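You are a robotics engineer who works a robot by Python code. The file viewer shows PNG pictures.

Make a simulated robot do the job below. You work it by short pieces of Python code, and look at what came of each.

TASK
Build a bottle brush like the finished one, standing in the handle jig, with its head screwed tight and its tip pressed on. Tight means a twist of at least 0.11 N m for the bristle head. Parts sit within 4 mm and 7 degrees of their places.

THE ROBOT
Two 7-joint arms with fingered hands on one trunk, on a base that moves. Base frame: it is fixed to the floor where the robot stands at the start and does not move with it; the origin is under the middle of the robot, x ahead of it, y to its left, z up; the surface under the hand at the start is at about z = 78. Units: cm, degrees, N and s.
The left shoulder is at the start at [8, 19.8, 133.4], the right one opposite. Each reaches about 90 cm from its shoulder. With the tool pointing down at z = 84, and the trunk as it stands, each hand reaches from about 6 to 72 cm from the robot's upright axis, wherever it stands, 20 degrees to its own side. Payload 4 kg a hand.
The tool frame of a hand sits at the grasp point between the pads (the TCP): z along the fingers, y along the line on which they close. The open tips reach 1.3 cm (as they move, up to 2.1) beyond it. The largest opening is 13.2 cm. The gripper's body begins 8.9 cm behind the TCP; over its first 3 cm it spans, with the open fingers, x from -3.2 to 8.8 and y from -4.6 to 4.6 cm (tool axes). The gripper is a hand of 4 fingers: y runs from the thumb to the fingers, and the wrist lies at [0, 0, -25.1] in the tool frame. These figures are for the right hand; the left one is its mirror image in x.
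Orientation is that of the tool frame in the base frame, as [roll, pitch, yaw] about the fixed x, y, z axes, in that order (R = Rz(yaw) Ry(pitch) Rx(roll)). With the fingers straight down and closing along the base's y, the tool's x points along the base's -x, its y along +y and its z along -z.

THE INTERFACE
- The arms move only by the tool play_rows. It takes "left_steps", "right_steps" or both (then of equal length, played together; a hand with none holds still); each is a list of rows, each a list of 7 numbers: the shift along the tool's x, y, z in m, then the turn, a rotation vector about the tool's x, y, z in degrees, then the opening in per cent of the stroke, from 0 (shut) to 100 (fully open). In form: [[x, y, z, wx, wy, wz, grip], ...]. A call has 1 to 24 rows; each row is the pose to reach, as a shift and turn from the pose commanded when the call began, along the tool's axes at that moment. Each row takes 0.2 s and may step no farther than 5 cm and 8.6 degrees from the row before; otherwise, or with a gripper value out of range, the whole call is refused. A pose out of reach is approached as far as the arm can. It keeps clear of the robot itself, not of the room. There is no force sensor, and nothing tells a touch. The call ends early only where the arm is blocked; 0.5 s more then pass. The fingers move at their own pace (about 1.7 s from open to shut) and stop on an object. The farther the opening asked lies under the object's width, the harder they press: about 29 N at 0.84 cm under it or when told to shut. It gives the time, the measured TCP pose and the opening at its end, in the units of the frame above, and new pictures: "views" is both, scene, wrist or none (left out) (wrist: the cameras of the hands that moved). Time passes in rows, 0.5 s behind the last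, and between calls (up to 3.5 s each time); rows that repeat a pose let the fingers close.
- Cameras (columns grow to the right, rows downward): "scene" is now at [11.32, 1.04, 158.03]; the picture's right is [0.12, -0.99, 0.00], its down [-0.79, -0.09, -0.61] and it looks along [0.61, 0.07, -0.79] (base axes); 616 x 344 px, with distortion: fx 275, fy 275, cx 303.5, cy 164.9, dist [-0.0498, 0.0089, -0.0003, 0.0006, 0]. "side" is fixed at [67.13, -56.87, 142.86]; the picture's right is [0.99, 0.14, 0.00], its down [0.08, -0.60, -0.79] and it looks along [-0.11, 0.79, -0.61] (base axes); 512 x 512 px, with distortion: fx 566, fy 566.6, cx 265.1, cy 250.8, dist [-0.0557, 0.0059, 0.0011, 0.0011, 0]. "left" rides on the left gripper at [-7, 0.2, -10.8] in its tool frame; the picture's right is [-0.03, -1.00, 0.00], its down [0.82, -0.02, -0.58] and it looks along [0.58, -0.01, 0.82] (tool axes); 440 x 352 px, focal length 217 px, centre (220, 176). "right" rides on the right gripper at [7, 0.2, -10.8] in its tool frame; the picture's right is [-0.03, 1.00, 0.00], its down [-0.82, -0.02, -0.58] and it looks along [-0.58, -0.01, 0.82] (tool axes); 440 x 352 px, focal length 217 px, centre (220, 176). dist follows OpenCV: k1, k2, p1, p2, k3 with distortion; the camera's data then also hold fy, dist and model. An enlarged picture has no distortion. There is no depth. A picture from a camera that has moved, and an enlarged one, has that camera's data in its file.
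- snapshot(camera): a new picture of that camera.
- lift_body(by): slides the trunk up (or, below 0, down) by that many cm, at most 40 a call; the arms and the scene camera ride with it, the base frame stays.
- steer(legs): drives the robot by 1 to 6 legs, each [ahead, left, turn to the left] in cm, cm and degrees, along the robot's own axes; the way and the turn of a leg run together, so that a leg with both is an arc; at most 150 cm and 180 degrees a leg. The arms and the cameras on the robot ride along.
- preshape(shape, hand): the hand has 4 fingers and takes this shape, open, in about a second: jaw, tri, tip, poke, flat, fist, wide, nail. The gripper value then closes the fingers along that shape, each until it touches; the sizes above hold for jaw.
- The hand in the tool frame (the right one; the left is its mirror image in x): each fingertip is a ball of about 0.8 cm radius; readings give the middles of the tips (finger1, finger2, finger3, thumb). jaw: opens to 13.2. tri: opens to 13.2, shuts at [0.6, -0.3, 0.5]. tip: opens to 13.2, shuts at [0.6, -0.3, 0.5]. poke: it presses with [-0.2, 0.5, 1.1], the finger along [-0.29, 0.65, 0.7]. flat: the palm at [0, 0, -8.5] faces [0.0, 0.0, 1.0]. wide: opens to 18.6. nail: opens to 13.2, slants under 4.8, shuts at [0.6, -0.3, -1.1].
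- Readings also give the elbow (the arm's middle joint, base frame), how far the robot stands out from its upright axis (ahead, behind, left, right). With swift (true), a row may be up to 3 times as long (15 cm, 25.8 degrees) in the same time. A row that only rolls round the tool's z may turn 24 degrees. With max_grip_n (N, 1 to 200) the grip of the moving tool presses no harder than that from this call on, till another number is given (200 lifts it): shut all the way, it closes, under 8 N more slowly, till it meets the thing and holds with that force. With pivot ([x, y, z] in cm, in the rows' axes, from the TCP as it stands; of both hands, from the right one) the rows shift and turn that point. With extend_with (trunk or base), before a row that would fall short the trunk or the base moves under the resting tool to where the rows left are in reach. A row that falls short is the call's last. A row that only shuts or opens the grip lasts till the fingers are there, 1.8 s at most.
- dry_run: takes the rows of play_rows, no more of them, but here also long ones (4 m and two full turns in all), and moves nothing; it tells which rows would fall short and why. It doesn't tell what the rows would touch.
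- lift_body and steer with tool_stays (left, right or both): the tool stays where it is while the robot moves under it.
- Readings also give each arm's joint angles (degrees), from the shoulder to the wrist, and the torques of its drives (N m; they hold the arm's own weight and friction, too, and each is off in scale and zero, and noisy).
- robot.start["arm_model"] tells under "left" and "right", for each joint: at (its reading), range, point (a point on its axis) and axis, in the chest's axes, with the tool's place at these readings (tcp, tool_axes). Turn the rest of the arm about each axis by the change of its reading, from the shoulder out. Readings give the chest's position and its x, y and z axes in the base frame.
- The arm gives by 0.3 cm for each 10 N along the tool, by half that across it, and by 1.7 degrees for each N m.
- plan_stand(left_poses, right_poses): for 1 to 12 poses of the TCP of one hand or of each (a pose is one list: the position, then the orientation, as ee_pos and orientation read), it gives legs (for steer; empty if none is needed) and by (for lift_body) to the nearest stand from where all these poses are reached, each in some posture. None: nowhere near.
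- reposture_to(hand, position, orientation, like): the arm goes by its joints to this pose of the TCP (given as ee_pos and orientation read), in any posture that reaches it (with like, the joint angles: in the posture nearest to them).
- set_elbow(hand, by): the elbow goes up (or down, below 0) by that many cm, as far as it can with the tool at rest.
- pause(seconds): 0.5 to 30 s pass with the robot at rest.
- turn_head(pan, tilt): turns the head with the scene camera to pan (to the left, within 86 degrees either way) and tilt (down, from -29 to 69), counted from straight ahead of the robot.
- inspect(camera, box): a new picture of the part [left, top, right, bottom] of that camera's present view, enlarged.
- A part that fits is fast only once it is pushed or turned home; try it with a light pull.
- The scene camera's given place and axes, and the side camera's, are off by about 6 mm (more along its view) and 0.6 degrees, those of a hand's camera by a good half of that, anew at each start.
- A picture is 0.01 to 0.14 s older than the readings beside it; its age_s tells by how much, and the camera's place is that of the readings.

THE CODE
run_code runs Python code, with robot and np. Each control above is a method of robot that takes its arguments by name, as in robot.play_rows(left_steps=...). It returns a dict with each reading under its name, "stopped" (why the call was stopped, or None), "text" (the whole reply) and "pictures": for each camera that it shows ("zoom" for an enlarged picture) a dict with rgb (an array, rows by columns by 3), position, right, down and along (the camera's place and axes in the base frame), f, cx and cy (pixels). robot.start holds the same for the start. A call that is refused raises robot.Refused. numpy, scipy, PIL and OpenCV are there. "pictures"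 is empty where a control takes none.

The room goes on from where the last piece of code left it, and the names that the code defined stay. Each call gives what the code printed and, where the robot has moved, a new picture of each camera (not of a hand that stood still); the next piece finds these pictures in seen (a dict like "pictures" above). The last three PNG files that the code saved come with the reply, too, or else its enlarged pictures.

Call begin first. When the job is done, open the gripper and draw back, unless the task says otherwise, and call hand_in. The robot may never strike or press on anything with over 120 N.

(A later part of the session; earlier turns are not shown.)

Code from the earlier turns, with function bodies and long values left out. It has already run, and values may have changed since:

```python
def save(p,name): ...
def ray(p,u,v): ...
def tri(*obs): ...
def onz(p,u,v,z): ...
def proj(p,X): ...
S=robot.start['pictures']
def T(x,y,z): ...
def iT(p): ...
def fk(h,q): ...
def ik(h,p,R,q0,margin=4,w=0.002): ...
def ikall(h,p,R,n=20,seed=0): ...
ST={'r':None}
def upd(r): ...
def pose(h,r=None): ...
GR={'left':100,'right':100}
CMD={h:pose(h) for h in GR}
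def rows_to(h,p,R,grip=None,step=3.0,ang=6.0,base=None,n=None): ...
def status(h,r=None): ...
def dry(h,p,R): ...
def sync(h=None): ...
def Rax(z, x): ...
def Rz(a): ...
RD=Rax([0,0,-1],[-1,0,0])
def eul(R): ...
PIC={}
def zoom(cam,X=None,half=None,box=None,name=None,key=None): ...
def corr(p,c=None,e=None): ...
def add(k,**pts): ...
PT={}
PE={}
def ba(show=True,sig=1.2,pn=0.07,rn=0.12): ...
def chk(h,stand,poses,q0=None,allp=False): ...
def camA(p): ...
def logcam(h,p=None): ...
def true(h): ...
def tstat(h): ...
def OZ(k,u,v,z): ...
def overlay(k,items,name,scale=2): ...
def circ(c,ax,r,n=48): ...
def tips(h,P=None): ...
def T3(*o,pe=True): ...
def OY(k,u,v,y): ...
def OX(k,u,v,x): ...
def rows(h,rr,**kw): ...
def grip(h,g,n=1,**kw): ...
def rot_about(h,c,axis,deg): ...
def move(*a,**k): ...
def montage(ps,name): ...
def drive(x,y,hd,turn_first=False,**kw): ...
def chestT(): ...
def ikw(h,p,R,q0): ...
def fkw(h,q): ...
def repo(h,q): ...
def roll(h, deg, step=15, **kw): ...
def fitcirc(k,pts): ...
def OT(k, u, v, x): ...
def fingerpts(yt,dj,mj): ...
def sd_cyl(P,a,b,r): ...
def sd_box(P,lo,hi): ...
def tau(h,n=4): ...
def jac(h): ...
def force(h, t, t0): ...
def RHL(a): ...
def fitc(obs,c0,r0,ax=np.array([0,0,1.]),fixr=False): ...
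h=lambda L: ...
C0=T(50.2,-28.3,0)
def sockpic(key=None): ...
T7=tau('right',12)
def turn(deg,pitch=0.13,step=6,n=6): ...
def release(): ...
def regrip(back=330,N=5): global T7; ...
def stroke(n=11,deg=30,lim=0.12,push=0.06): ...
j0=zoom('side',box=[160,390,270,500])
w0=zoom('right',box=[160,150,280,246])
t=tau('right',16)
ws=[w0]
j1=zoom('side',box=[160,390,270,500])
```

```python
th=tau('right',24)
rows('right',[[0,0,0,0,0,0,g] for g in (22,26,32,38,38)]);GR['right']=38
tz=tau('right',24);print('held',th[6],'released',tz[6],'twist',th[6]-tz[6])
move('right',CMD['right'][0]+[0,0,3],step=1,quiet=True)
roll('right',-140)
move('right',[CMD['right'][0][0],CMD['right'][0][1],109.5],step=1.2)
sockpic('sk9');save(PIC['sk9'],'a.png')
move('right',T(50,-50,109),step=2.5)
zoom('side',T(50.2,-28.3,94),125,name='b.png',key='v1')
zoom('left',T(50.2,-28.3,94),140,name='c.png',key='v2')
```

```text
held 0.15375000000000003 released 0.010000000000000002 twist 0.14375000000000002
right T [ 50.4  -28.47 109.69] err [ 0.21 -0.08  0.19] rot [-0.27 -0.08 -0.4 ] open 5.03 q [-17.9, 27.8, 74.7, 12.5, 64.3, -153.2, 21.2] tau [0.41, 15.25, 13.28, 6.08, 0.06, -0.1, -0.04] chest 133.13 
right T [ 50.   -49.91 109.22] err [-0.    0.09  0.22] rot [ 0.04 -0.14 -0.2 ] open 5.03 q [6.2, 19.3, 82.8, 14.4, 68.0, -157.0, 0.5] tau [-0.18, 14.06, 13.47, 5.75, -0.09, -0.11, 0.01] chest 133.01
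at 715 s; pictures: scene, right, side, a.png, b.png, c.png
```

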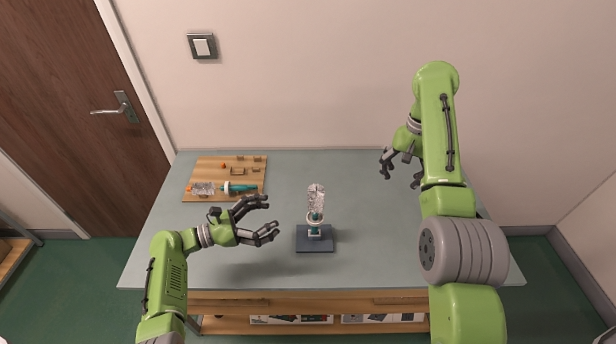

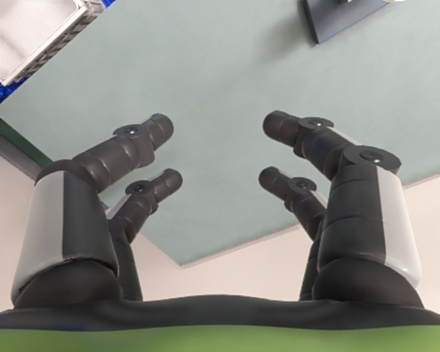

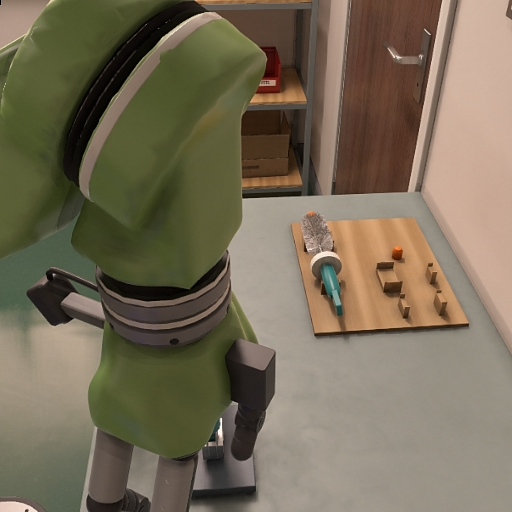

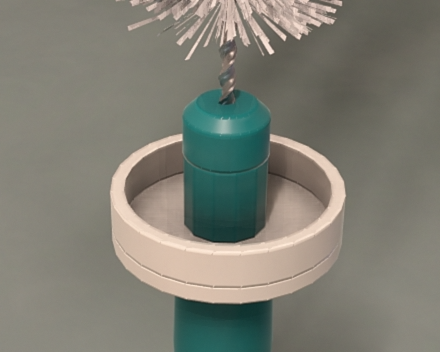

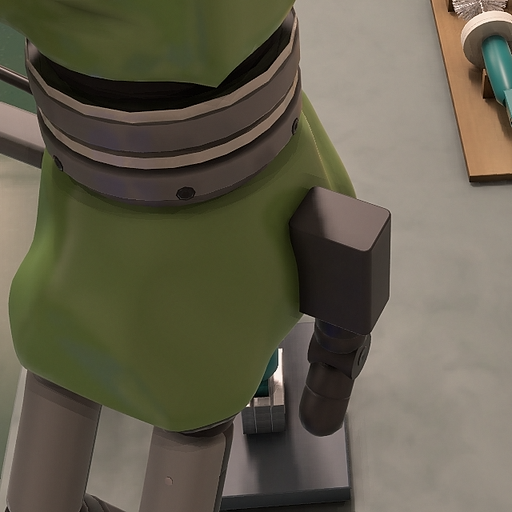

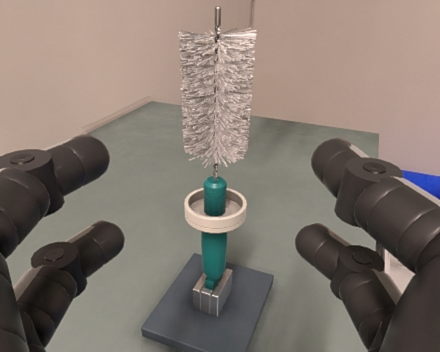

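```python
upd(robot.lift_body(by=6));sync()
p,R=CMD['left'];move('left',p+T(0,3,6),step=2)
b=ST['r']['robot x, y, heading'];v=Rz(-b[2])@(T(-8,10,0)-[b[0],b[1],0])
upd(robot.steer(legs=[[float(v[0]),float(v[1]),0]]))
drive(7,10,20);status('left');status('right')
upd(robot.turn_head(pan=-20,tilt=50))
```

```text
left T [ 45.26 -12.67 111.24] err [ 0.05 -0.01 -0.04] rot [-0.09 -0.05  0.1 ] open 7.14 q [23.8, -25.7, 85.0, 24.8, 126.7, -112.0, 30.5] tau [-0.18, 8.88, 11.68, 6.62, 1.4, 0.75, -0.02] chest 138.69 
robot at [7.08 9.93 0.  ] 20.1 None chest 138.76
left T [ 52.83  39.89 111.37] err [0. 0. 0.] rot [0. 0. 0.] open 7.14 q [23.8, -26.0, 85.2, 24.9, 126.5, -112.0, 30.6] tau [-0.08, 8.92, 11.63, 6.45, 1.41, 0.75, -0.01] chest 138.76 
right T [ 70.46   6.68 115.22] err [0. 0. 0.] rot [0. 0. 0.] open 5.03 q [6.2, 19.7, 82.2, 15.1, 69.7, -158.9, 2.2] tau [0.45, 14.54, 12.88, 5.93, -0.12, -0.01, -0.05] chest 138.76
at 725 s; pictures: scene, right, left, side
```

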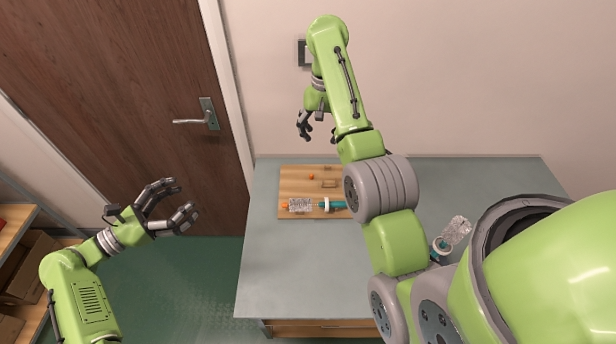

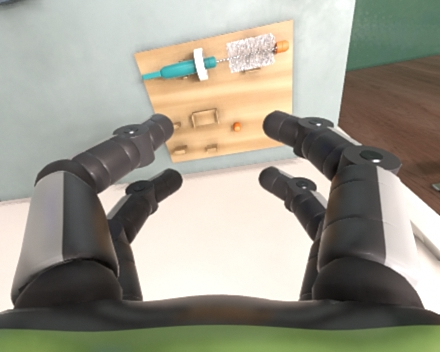

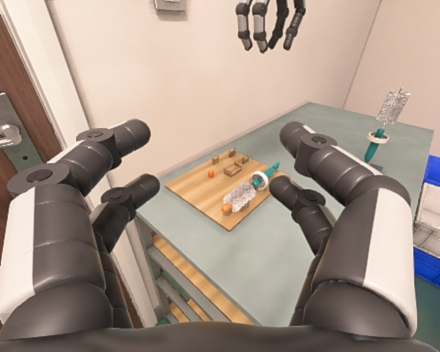

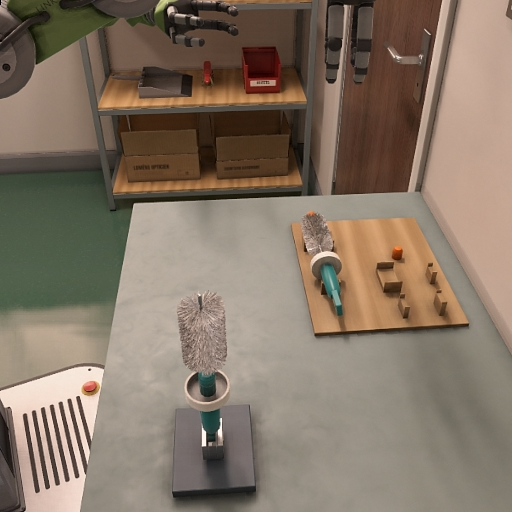

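```python
S['scene']['cam']='scene';PIC['s0']=S['scene'];print('switch',OX('s0',224,30,94.5),OX('s0',254,26,94.5))
upd(robot.lift_body(by=-17));sync();status('right')
move('right',T(80,8.4,89),RD,step=2,grip=25)
TP=T(83.8,8.5,80)
zoom('right',TP,45,name='a.png',key='t1')
RP=Rz(90)@RD
move('right',T(83.8,10.2,87),RP,step=2)
zoom('right',TP,45,name='b.png',key='t2')
zoom('side',TP,43,name='c.png',key='t3');print(ST['r']['right_fingertips'])
```

```text
switch [ 94.5   13.19 119.98] [ 94.5    4.12 120.58]
right T [70.59  6.52 98.32] err [0. 0. 0.] rot [0. 0. 0.] open 5.03 q [6.2, 19.4, 81.7, 15.9, 69.7, -158.9, 2.2] tau [0.14, 14.01, 13.12, 6.27, -0.1, 0.0, -0.05] chest 121.99 
right T [80.    8.35 88.84] err [ 0.   -0.05 -0.16] rot [0.1 0.4 0.2] open 3.19 q [6.8, 47.2, 31.0, 25.3, 47.5, -130.4, -29.3] tau [0.54, 18.93, 14.29, 6.25, -0.12, -0.18, 0.02] chest 121.93 
right T [83.72 10.11 86.93] err [-0.08 -0.09 -0.07] rot [-0.2 -0.2  0.1] open 3.2 q [5.8, 74.2, -3.4, 20.8, 36.0, -111.3, -129.5] tau [-0.19, 21.03, 14.22, 6.22, -0.03, -0.15, 0.04] chest 121.64 
[[1.79, 2.41, 0.65], [-1.83, 2.42, 0.49], [-1.84, -2.46, 0.52], [1.91, -2.52, 0.52]]
at 733 s; pictures: scene, right, left, side, a.png, b.png, c.png
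```

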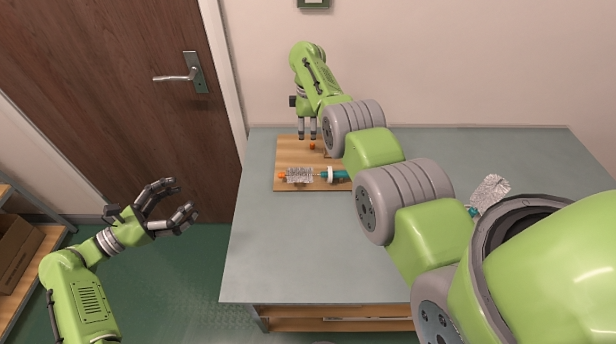

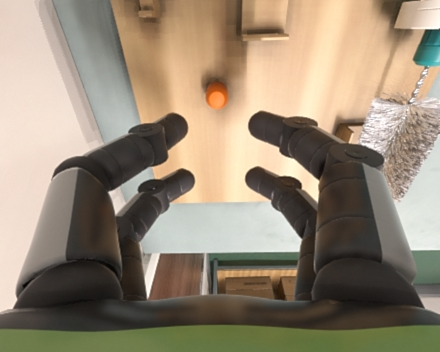

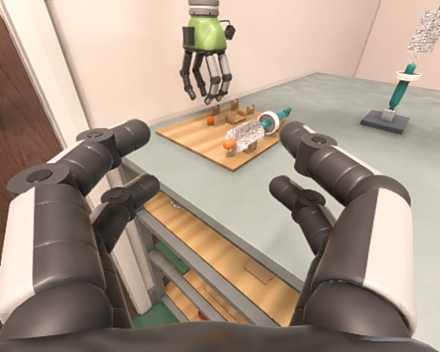

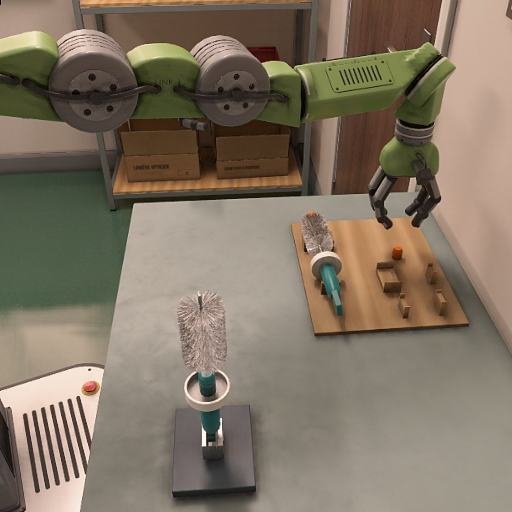

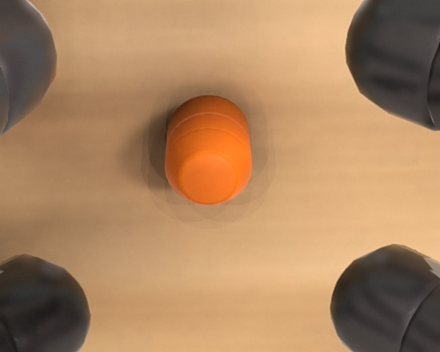

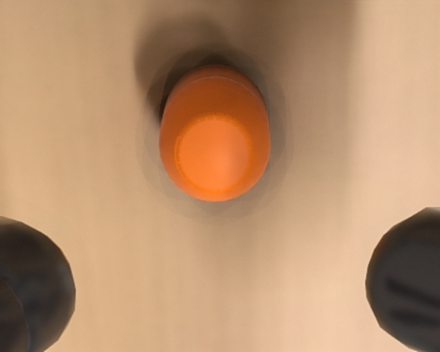

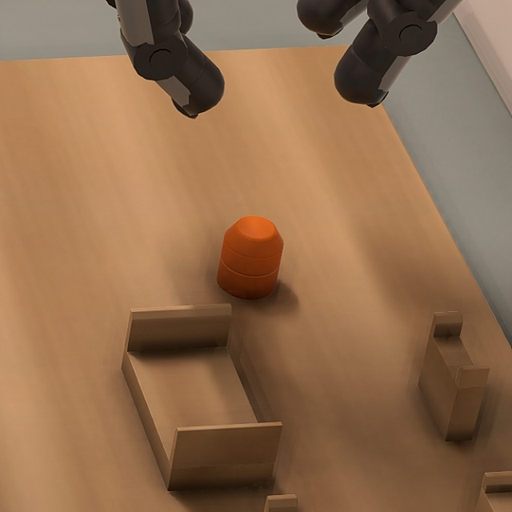

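```python
add('t1',tip3=(209,178));add('t2',tip3=(214,153));add('t3',tip3=(254,227));ba(show=False)
TP=PT['tip3'];print(iT(TP),PE['t1'],PE['t2'])
print('base front',OY('t3',248,298,iT(TP)[1]-0.85),'shoulder',OY('t3',252,257,iT(TP)[1]-0.87),'dia',OZ('t2',160,145,80.4),OZ('t2',270,145,80.4))
move('right',T(83.8,10.2,89),RP,quiet=True)
upd(robot.lift_body(by=-5));sync();status('right')
pg=TP-RP[:,0]*1.83;pg[2]=82.3
move('right',pg,RP,step=0.8,grip=23);tstat('right')
zoom('right',box=[165,85,275,173],name='a.png',key='t4')
zoom('side',TP,43,name='b.png',key='t5');print(ST['r']['right_fingertips'])
```

```text
[83.85  8.31 80.81] [ 0.01 -0.03 -0.    0.03  0.01  0.  ] [ 0.02 -0.01 -0.    0.01  0.02  0.01]
base front [83.73  7.46 78.74] shoulder [83.61  7.44 80.34] dia [84.72  8.28 80.4 ] [82.97  8.33 80.4 ]
right T [83.93 10.23 83.95] err [0. 0. 0.] rot [0. 0. 0.] open 3.2 q [5.9, 77.7, -4.7, 20.4, 37.7, -114.2, -127.9] tau [0.34, 20.51, 13.89, 6.54, -0.15, 0.0, 0.0] chest 116.16 
right T [83.71 10.24 82.21] err [-0.14  0.1  -0.09] rot [0.  0.2 0. ] open 3.0 q [5.9, 78.4, -7.5, 20.1, 35.9, -110.9, -129.7] tau [0.36, 20.46, 14.93, 6.67, -0.09, -0.17, 0.02] chest 116.15 
right cam-derived T [83.67 10.09 82.24] vs cmd [-0.18 -0.05 -0.06] [-0.12  0.26  0.04]
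[[1.79, 2.41, 0.65], [-1.73, 2.26, 0.49], [-1.83, -2.31, 0.49], [1.9, -2.37, 0.48]]
at 736 s; pictures: scene, right, left, side, a.png, b.png
```

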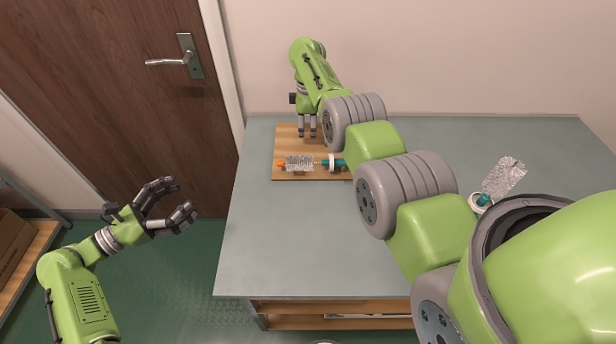

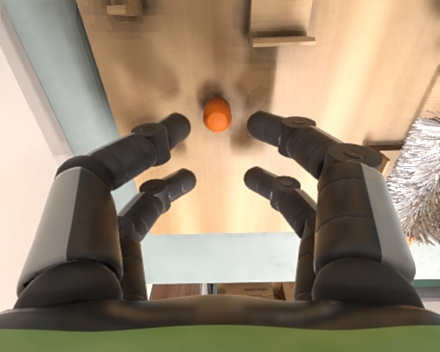

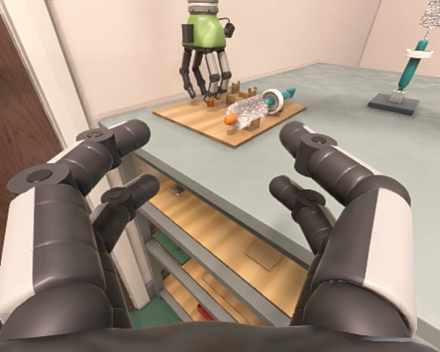

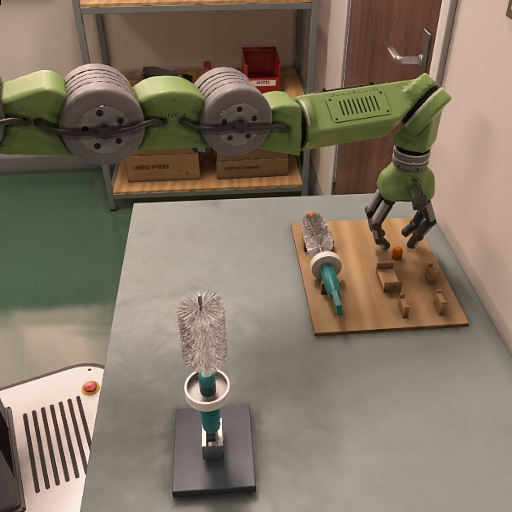

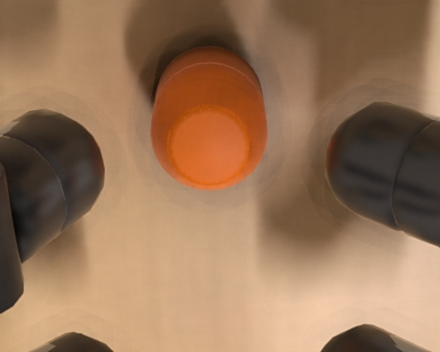

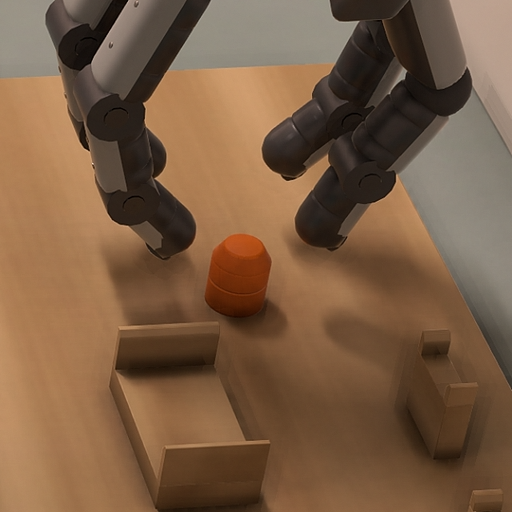

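```python
fa,e1=T3(('t4',385,160),('t5',166,227));fb,e2=T3(('t4',46,168),('t5',324,220));tp,e3=T3(('t4',208,150),('t5',243,245))
print(iT(fa),e1,iT(fb),e2,iT(tp),e3,'mid',iT((fa+fb)/2))
```

```text
[81.31  8.18 81.77] [0.02 0.02] [86.08  8.14 81.77] [0.1 0.1] [83.8   8.3  80.86] [0.06 0.06] mid [83.7   8.16 81.77]
at 736 s; pictures: none, as the robot has not moved
```

```python
move('right',CMD['right'][0]+T(0.1,0.13,-1.2),step=0.4,quiet=True);t0=tau('right')
move('right',CMD['right'][0]+T(0,0,-0.68),step=0.2);print(force('right',tau('right'),t0))
a=zoom('right',box=[165,85,275,173],key='t6')
grip('right',17,2,max_grip_n=6)
r=grip('right',7,5,max_grip_n=6);upd(robot.pause(seconds=1));print(ST['r']['right_opening'],ST['r']['right_fingertips'],force('right',tau('right'),t0))
b=zoom('right',box=[165,85,275,173],key='t7');s1=zoom('side',box=PIC['t5']['box'])
move('right',CMD['right'][0]+T(0,0,0.5),step=0.12);upd(robot.pause(seconds=1));print(ST['r']['right_opening'],ST['r']['right_fingertips'])
c=zoom('right',box=[165,85,275,173],key='t8');s2=zoom('side',box=PIC['t5']['box'])
montage([a,b,c],'a.png');montage([s1,s2],'b.png')
```

```text
['right hand out of reach, approached as far as the arm can: row 3 (row 3: the arm is stretched; short by 0.3 cm and 0.0 degrees)', "right joints allow a turn about the tool's z of: [300.0, -40.0]"]
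right T [83.8  10.21 80.6 ] err [-0.15 -0.07  0.18] rot [-0.1 -0.4  0. ] open 3.0 q [5.8, 79.1, -11.5, 21.5, 34.1, -107.4, -131.3] tau [0.25, 20.7, 14.34, 6.13, -0.09, -0.13, 0.01] chest 116.4 
[-0.01  0.   -0.16]
1.15 [[1.75, 1.5, 0.49], [-1.77, 0.67, 0.19], [-1.77, -0.71, 0.15], [1.81, -1.38, 0.49]] [-0.09 -0.17 -0.26]
right T [83.65 10.16 81.38] err [-0.3  -0.11  0.46] rot [-0.1 -0.4  0. ] open 1.15 q [5.8, 74.0, -8.3, 28.5, 37.9, -115.0, -127.5] tau [0.32, 20.97, 13.33, 6.35, -0.12, 0.01, -0.12] chest 116.24 
1.15 [[1.75, 1.5, 0.49], [-1.77, 0.67, 0.19], [-1.77, -0.71, 0.15], [1.81, -1.38, 0.49]]
at 750 s; pictures: scene, right, side, a.png, b.png
```

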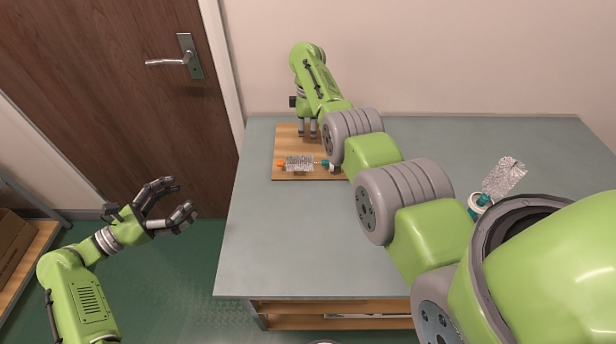

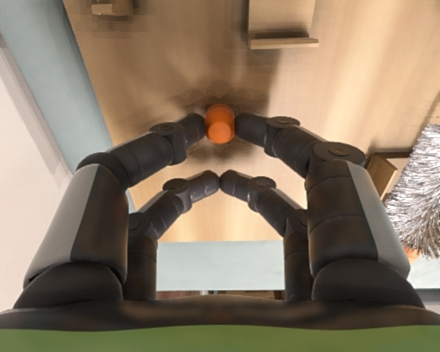

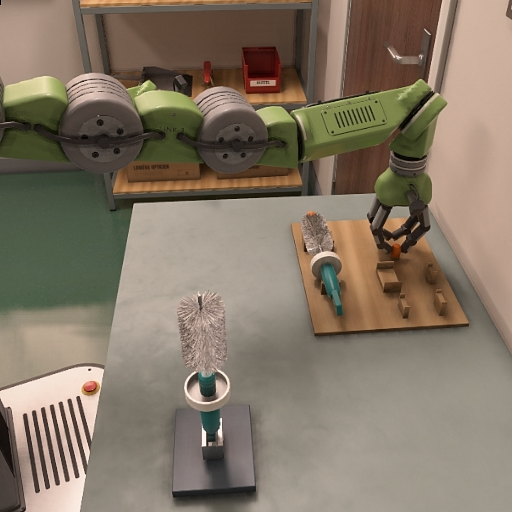

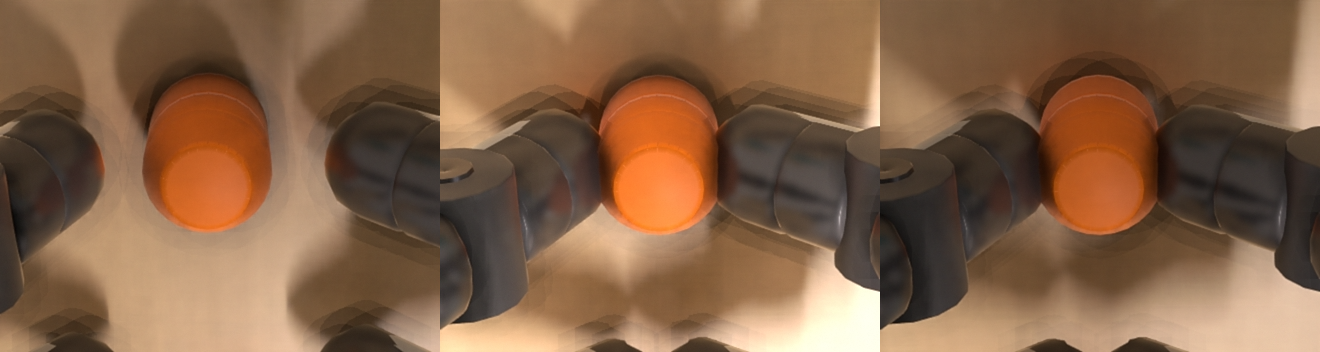

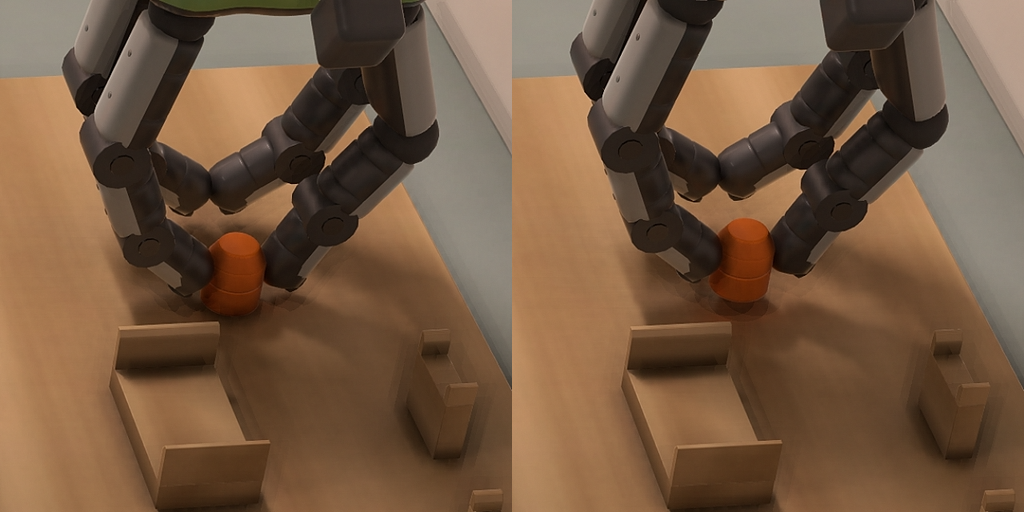

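```python
sync('right')
move('right',T(82.5,10.1,85),RP,step=0.8,quiet=True)
move('right',T(74,9,90),RP,step=1.5)
upd(robot.lift_body(by=23));sync();status('right');status('left');print(ST['r']['right_fingertips'])
zoom('right',box=[165,85,275,173],name='a.png',key='t9')
```

```text
right T [73.92  8.97 89.91] err [-0.08 -0.03 -0.09] rot [-0.1 -0.1  0.1] open 1.15 q [4.5, 30.2, 48.1, 40.3, 75.3, -165.2, -88.9] tau [0.47, 16.44, 13.0, 5.9, 0.03, -0.14, 0.04] chest 118.21 
right T [ 74.03   8.84 112.73] err [0. 0. 0.] rot [0. 0. 0.] open 1.15 q [4.6, 29.8, 49.7, 38.7, 74.0, -163.8, -90.4] tau [-0.03, 16.48, 13.66, 5.69, -0.05, -0.18, 0.04] chest 140.93 
left T [ 53.02  39.82 112.25] err [0. 0. 0.] rot [0. 0. 0.] open 7.14 q [23.8, -24.3, 79.4, 29.1, 126.5, -112.0, 30.7] tau [0.0, 7.6, 12.02, 7.14, 1.41, 0.69, 0.05] chest 140.93 
[[1.75, 1.5, 0.49], [-1.77, 0.67, 0.19], [-1.77, -0.71, 0.15], [1.81, -1.38, 0.49]]
at 757 s; pictures: scene, right, left, side, a.png
```

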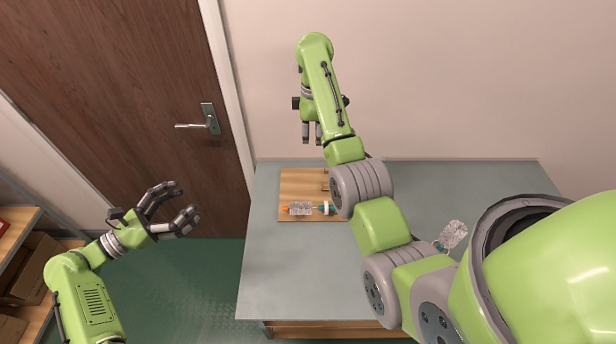

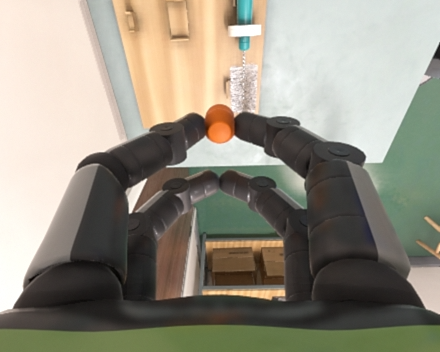

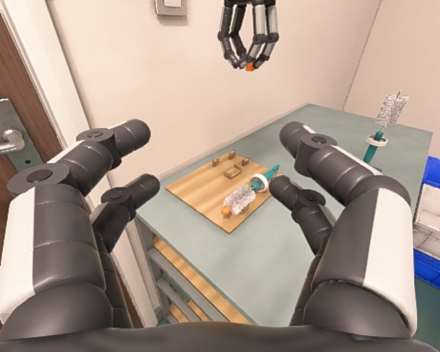

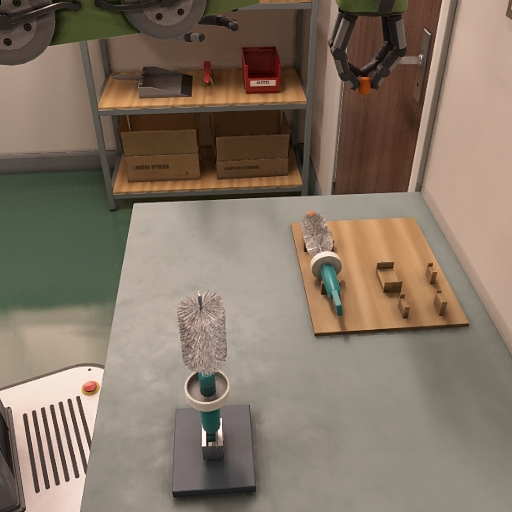

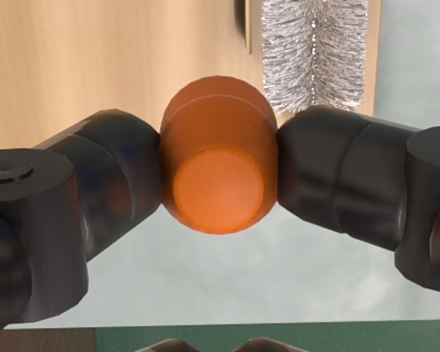

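```python
drive(-8,-21,0,turn_first=True);status('left');status('right')
upd(robot.turn_head(pan=0,tilt=42))
print(dry('right',T(52,-28.3,110),RD))
for az in (-68,-50):
    tl=C0+[0,0,99]-RHL(az)[:,2]*10
    print(az,dry('left',tl,RHL(az)))
```

```text
robot at [ -8.03 -21.21   0.  ] 0.29999999999999893 None chest 140.9
left T [ 45.43  -8.93 112.36] err [0. 0. 0.] rot [0. 0. 0.] open 7.14 q [23.8, -24.4, 79.5, 29.2, 126.5, -112.0, 30.8] tau [-0.08, 8.92, 11.53, 6.43, 1.38, 0.76, -0.06] chest 140.9 
right T [ 54.3  -45.19 112.84] err [0. 0. 0.] rot [0. 0. 0.] open 1.14 q [4.6, 29.8, 50.0, 38.4, 74.1, -163.9, -90.2] tau [-0.3, 16.8, 13.95, 6.34, -0.12, 0.03, -0.04] chest 140.9 
every row is in reach
right fingertips at the last pose, as now bent (base frame): [[55.0, -14.8, 109.5], [58.7, -14.8, 109.8], [59.0, -16.2, 109.8], [55.7, -17.7, 109.5]]
-68 every row is in reach
left fingertips at the last pose, as now bent (base frame): [[53.4, -5.9, 100.8], [53.4, -5.9, 97.2], [46.2, -11.0, 97.2], [46.2, -11.0, 100.9]]
-50 every row is in reach
left fingertips at the last pose, as now bent (base frame): [[50.4, -7.0, 100.8], [50.4, -7.0, 97.2], [45.1, -14.0, 97.2], [45.1, -14.0, 100.9]]
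at 763 s; pictures: scene, right, left, side
```

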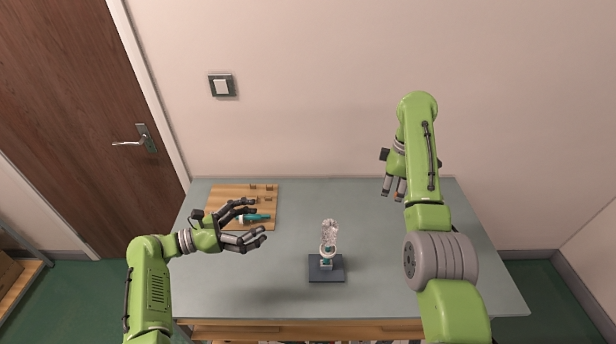

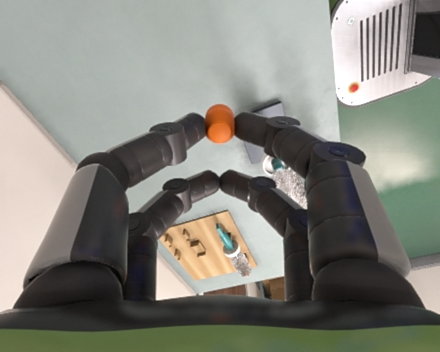

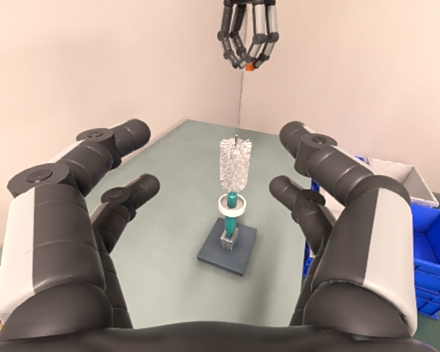

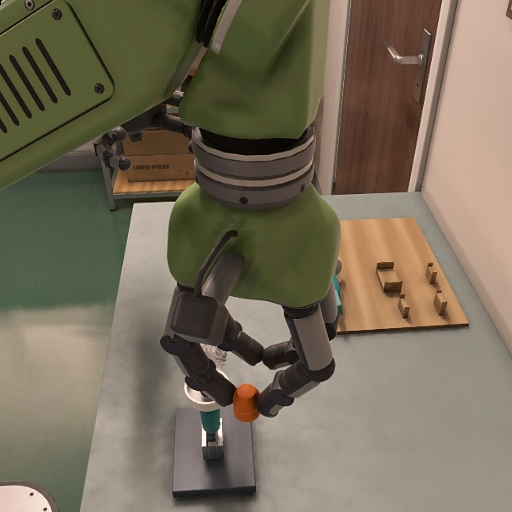

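```python
def RHLp(a,pit): return Rz(a)@Rax([np.cos(np.radians(pit)),0,np.sin(np.radians(pit))],[0,0,-1])
RL=RHLp(-55,18);hd=RHL(-55)[:,2]
tl=C0+[0,0,101]-hd*11
print(dry('left',tl,RL))
move('left',C0+[0,0,108]-hd*15,RHL(-60),step=2,quiet=True)
move('left',tl,RL,step=1.5,ang=3)
pr=C0+[0,0,112.5]-RP[:,0]*1.8
move('right',pr,RP,step=2)
zoom('left',C0+[0,0,110.8],37,name='a.png',key='w1')
```

```text
every row is in reach
left fingertips at the last pose, as now bent (base frame): [[50.0, -5.5, 102.8], [50.8, -6.3, 99.4], [44.9, -12.8, 99.4], [44.1, -12.1, 102.9]]
["left joints allow a turn about the tool's z of: [210.0, -20.0]", "stopped in row 5 (left hand): the arm was blocked (arm near the robot's body); the commanded pose is now the measured one"]
left T [ 43.09 -13.4  109.71] err [1.49 2.62 1.71] rot [ 0.25  0.16 -2.6 ] open 7.14 q [18.2, -40.2, 79.1, 47.4, 119.9, -97.0, 25.7] tau [-0.21, 4.67, 11.22, 7.61, 1.53, 0.55, 0.05] chest 139.06 STOP:stopped in row 5 (left hand): the arm was blocked (arm near the robot's body); the commanded pose is now the measured one
Traceback (most recent call last):
  File "code97", line 6, in <module>
    move('left',C0+[0,0,108]-hd*15,RHL(-60),step=2,quiet=True)
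    ~~~~^^^^^^^^^^^^^^^^^^^^^^^^^^^^^^^^^^^^^^^^^^^^^^^^^^^^^^
  File "code30", line 7, in move
    with contextlib.redirect_stdout(b): r=_move(*a,**k)
                                          ~~~~~^^^^^^^^
  File "code14", line 16, in move
    status(h,r); CMD[h]=pose(h,r); raise RuntimeError('short/stopped: '+str(r['stopped']))
                                   ^^^^^^^^^^^^^^^^^^^^^^^^^^^^^^^^^^^^^^^^^^^^^^^^^^^^^^^
RuntimeError: short/stopped: stopped in row 5 (left hand): the arm was blocked (arm near the robot's body); the commanded pose is now the measured one
at 764 s; pictures: scene, left, side
```

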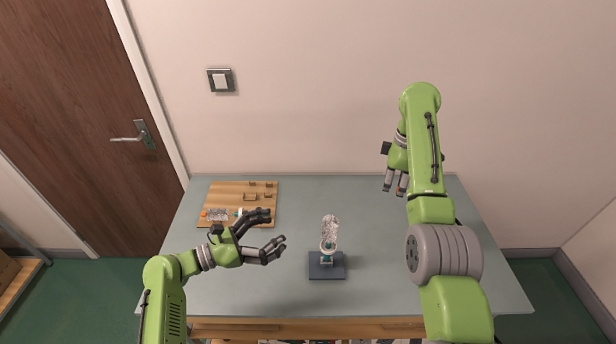

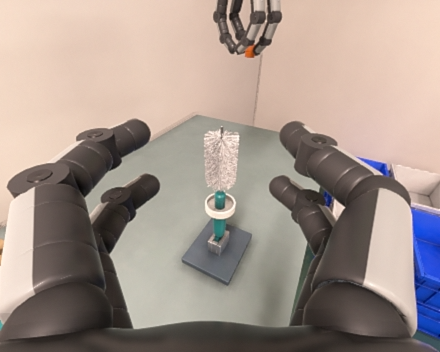

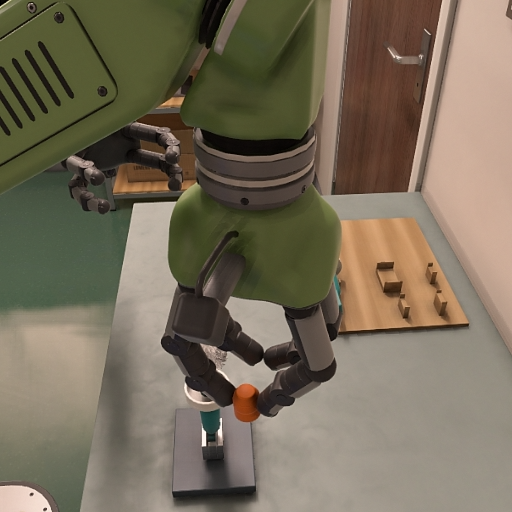

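```python
RL=RHLp(-62,18);hd=RHL(-62)[:,2];tl=C0+[0,0,101]-hd*11
print(ikw('left',tl,RL,ST['r']['left_joint angles']));print(dry('left',tl,RL))
move('left',tl,RL,step=1.2,ang=2.5)
pr=C0+[0,0,112.5]-RP[:,0]*1.8
move('right',pr,RP,step=2)
zoom('left',C0+[0,0,110.8],37,name='a.png',key='w1')
```

```text
(array([  6.53, -13.01,  46.56,  28.62, 145.6 , -96.71,  -4.15]), np.float64(0.0015421011865939776))
every row is in reach
left fingertips at the last pose, as now bent (base frame): [[51.3, -5.0, 102.8], [52.0, -5.8, 99.4], [45.4, -11.6, 99.4], [44.6, -10.7, 102.9]]
left T [ 45.01 -18.48 101.  ] err [-0.03  0.1   0.  ] rot [ 0.09 -0.37 -0.14] open 7.14 q [6.6, -13.4, 46.9, 28.8, 145.8, -97.1, -4.3] tau [0.26, 8.02, 9.54, 5.73, 1.01, 0.17, 0.06] chest 139.06 
right T [ 50.27 -26.39 112.59] err [0.07 0.11 0.09] rot [-0.1  0.  -0.2] open 1.11 q [-16.0, 20.8, 71.3, 22.3, 63.7, -152.3, -100.1] tau [0.14, 14.92, 13.51, 5.99, -0.04, -0.14, 0.04] chest 139.9
at 770 s; pictures: scene, right, left, side, a.png
```

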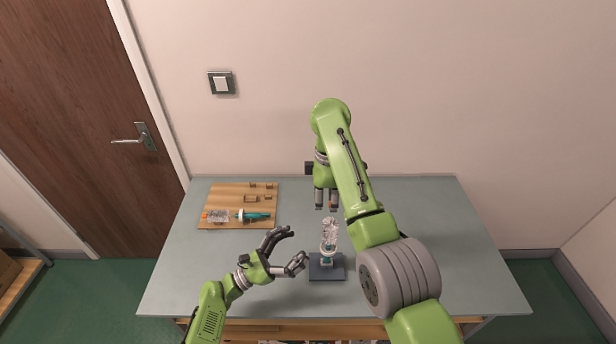

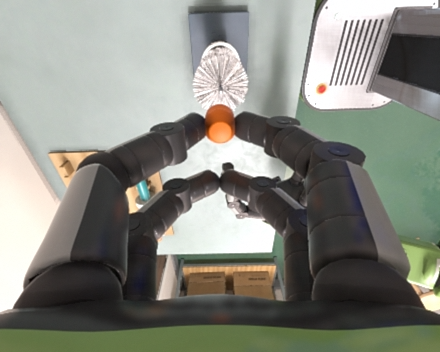

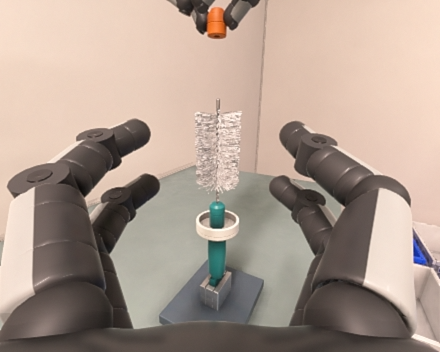

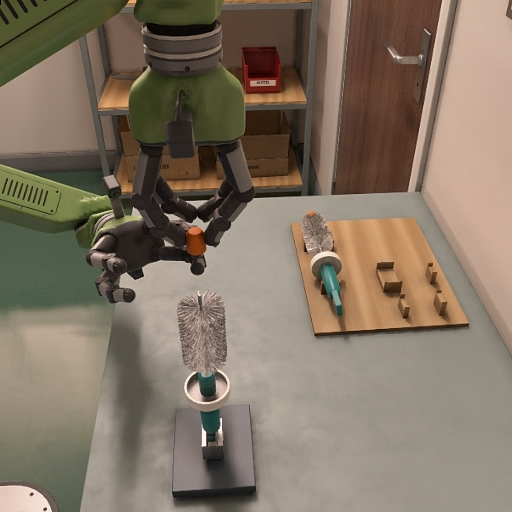

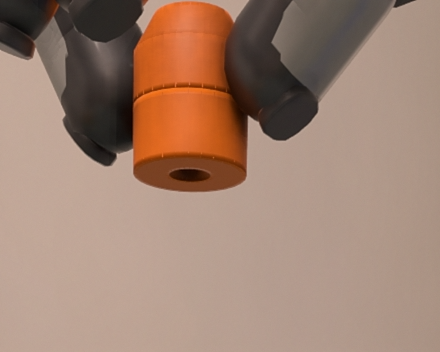

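```python
move('right',CMD['right'][0]+[0,0,-5.0],step=0.8);upd(robot.pause(seconds=0.5))
Q=C0+[0,0,105.8]
zoom('left',Q,37,name='a.png',key='w2');zoom('side',Q,43,name='b.png',key='w3');zoom('scene',Q,52,name='c.png',key='w4');zoom('right',box=[175,75,265,147],key='w5')
montage([PIC['w2'],PIC['w5']],'a.png')
```

```text
right T [ 50.22 -26.5  107.45] err [ 0.02 -0.   -0.05] rot [-0.1  0.  -0.2] open 1.11 q [-16.0, 17.1, 65.3, 28.1, 56.4, -143.3, -107.4] tau [-0.73, 14.81, 14.48, 6.87, -0.08, -0.12, 0.03] chest 140.22
at 773 s; pictures: scene, right, side, b.png, c.png, a.png
```

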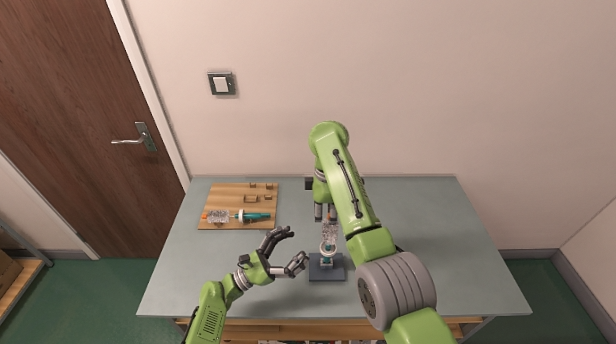

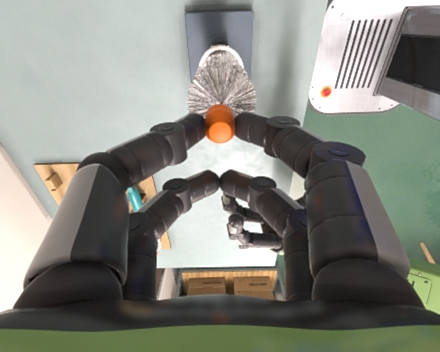

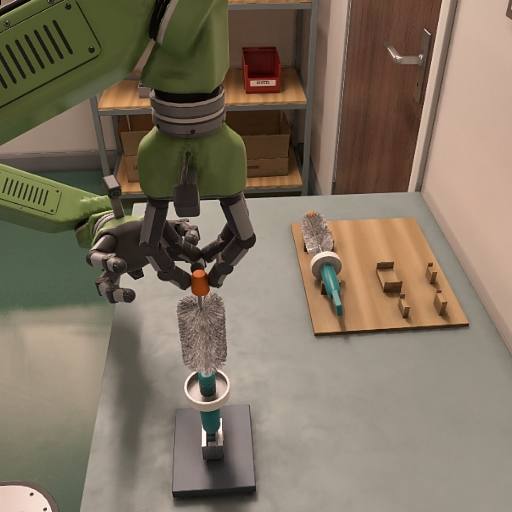

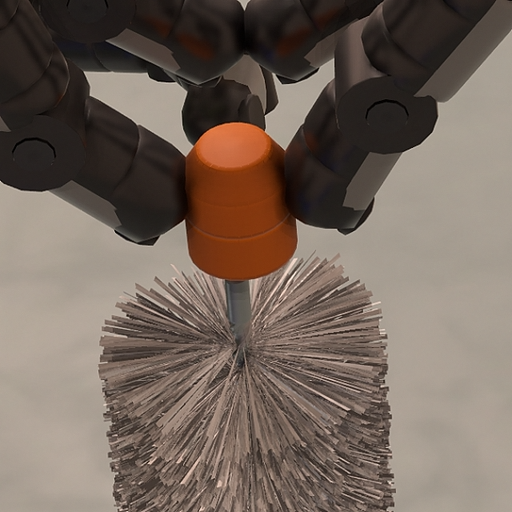

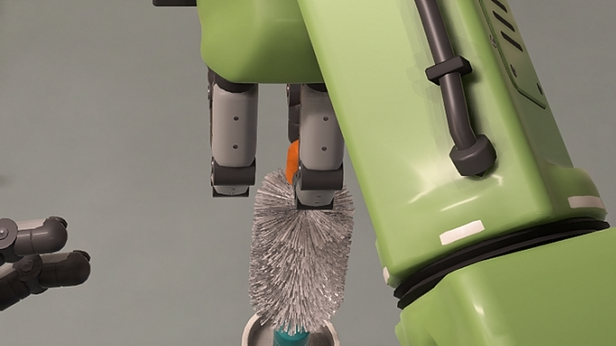

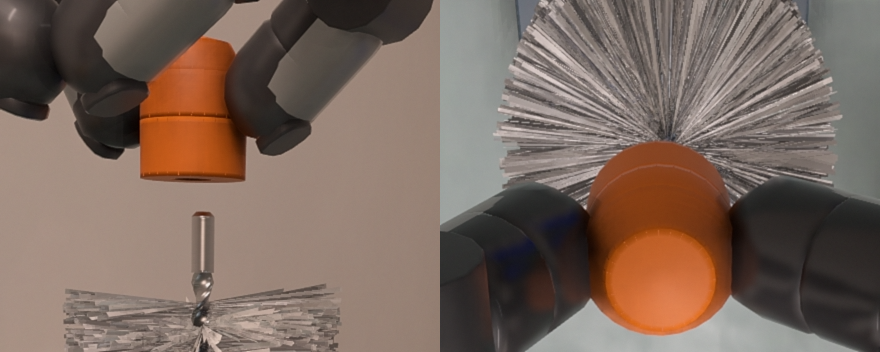

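```python
move('right',CMD['right'][0]+[0,0,1.0],step=0.5,quiet=True);upd(robot.pause(seconds=0.5))
zoom('side',box=PIC['w3']['box'],name='a.png',key='w6');zoom('left',box=PIC['w2']['box'],key='w7')
overlay('w7',[],'b.png')
```

```text
at 774 s; pictures: scene, right, side, a.png, b.png
```

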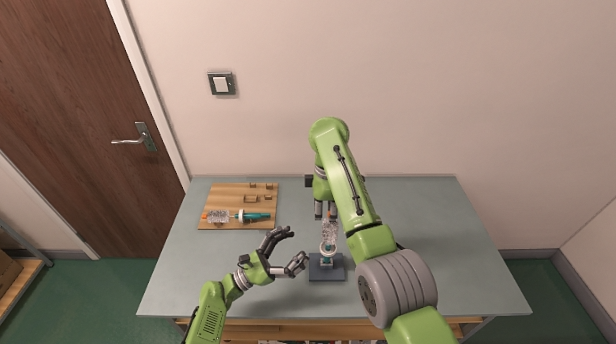

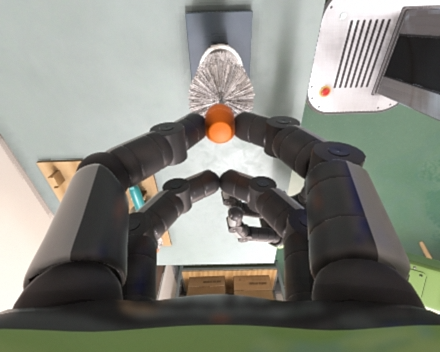

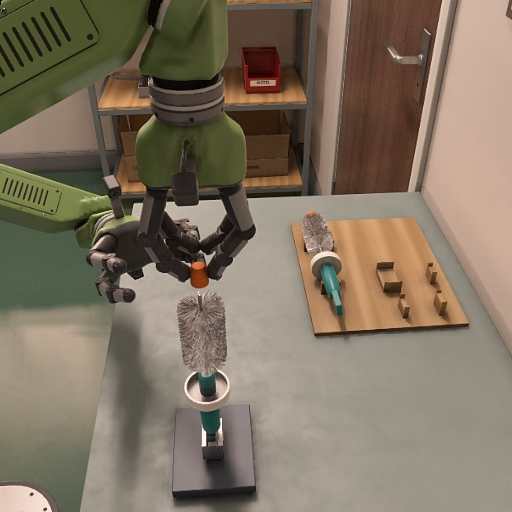

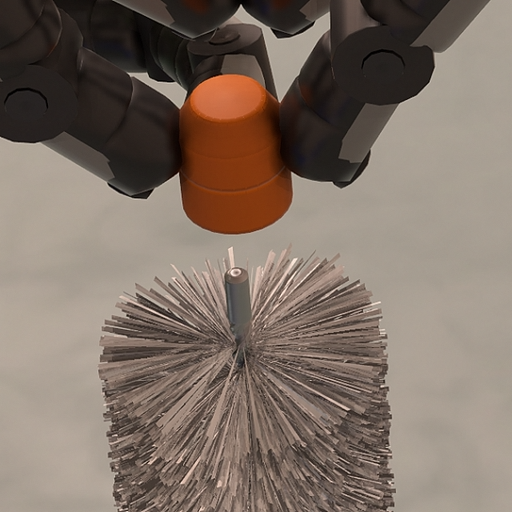

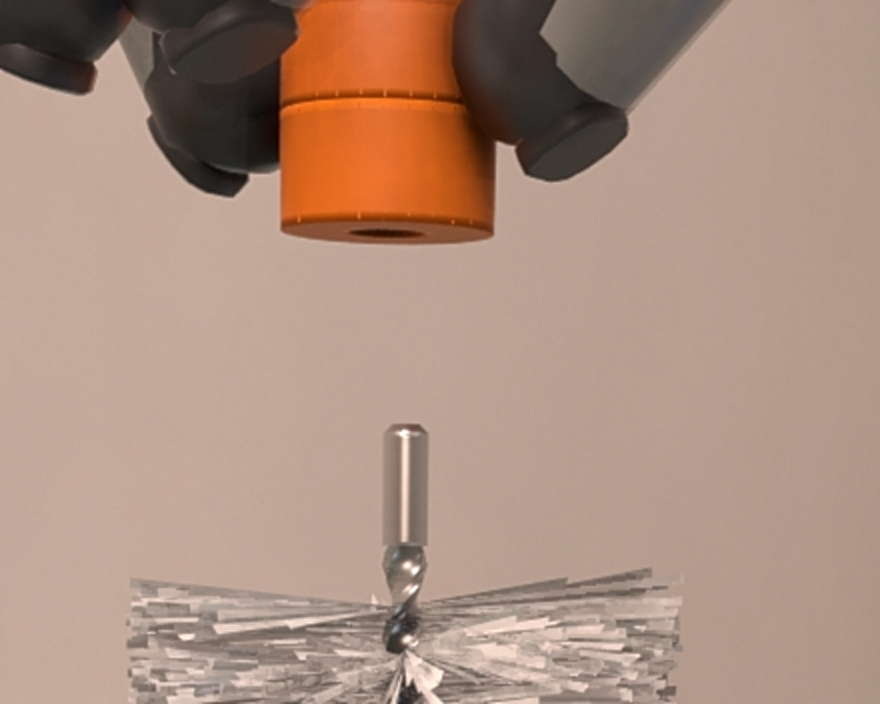

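```python
pin,e=T3(('w7',202.6,211.7),('w6',235.5,271.5));print('pin',iT(pin),e)
tb,e=T3(('w7',193.3,116),('w6',237,196));print('tip bottom',iT(tb),e)
tb2,r2,e=fitc([('w6',[(182.5,207),(193,223),(213,232),(232,234),(258,230),(279,216),(291,195)])],tb,0.87,fixr=True);print(iT(tb2),r2,e)
tb0,e=T3(('w2',193,179),('w3',242,244.5));print('before',iT(tb0),e)
tt,e=T3(('w2',195,39),('w3',231,147));print('top before',iT(tt),e)
d=pin-(tb+tb0)/2;d[2]=pin[2]+0.15-tb[2];print(iT(d))
move('right',CMD['right'][0]+[d[0],d[1],-0.5],step=0.3,quiet=True)
move('right',CMD['right'][0]+[0,0,d[2]+0.5],step=0.2);upd(robot.pause(seconds=0.5))
zoom('side',box=PIC['w3']['box'],name='a.png',key='w8');zoom('left',box=PIC['w2']['box'],key='w9');overlay('w9',[],'b.png')
```

```text
pin [ 50.2  -28.42 105.12] [0.01 0.01]
tip bottom [ 50.32 -28.28 106.63] [0. 0.]
[ 50.32 -28.69 106.93] 0.869990341161837 0.022981186974706302
before [ 50.35 -28.34 105.64] [0.02 0.02]
top before [ 50.33 -28.39 107.79] [0.04 0.04]
[-0.13 -0.11 -1.35]
right T [ 50.3  -26.48 107.12] err [ 0.23  0.13 -0.03] rot [-0.2  0.  -0.2] open 1.11 q [-15.9, 16.7, 65.1, 28.5, 56.0, -142.8, -107.9] tau [0.47, 14.11, 14.27, 6.61, -0.13, -0.01, 0.0] chest 140.22
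at 777 s; pictures: scene, right, side, a.png, b.png
```

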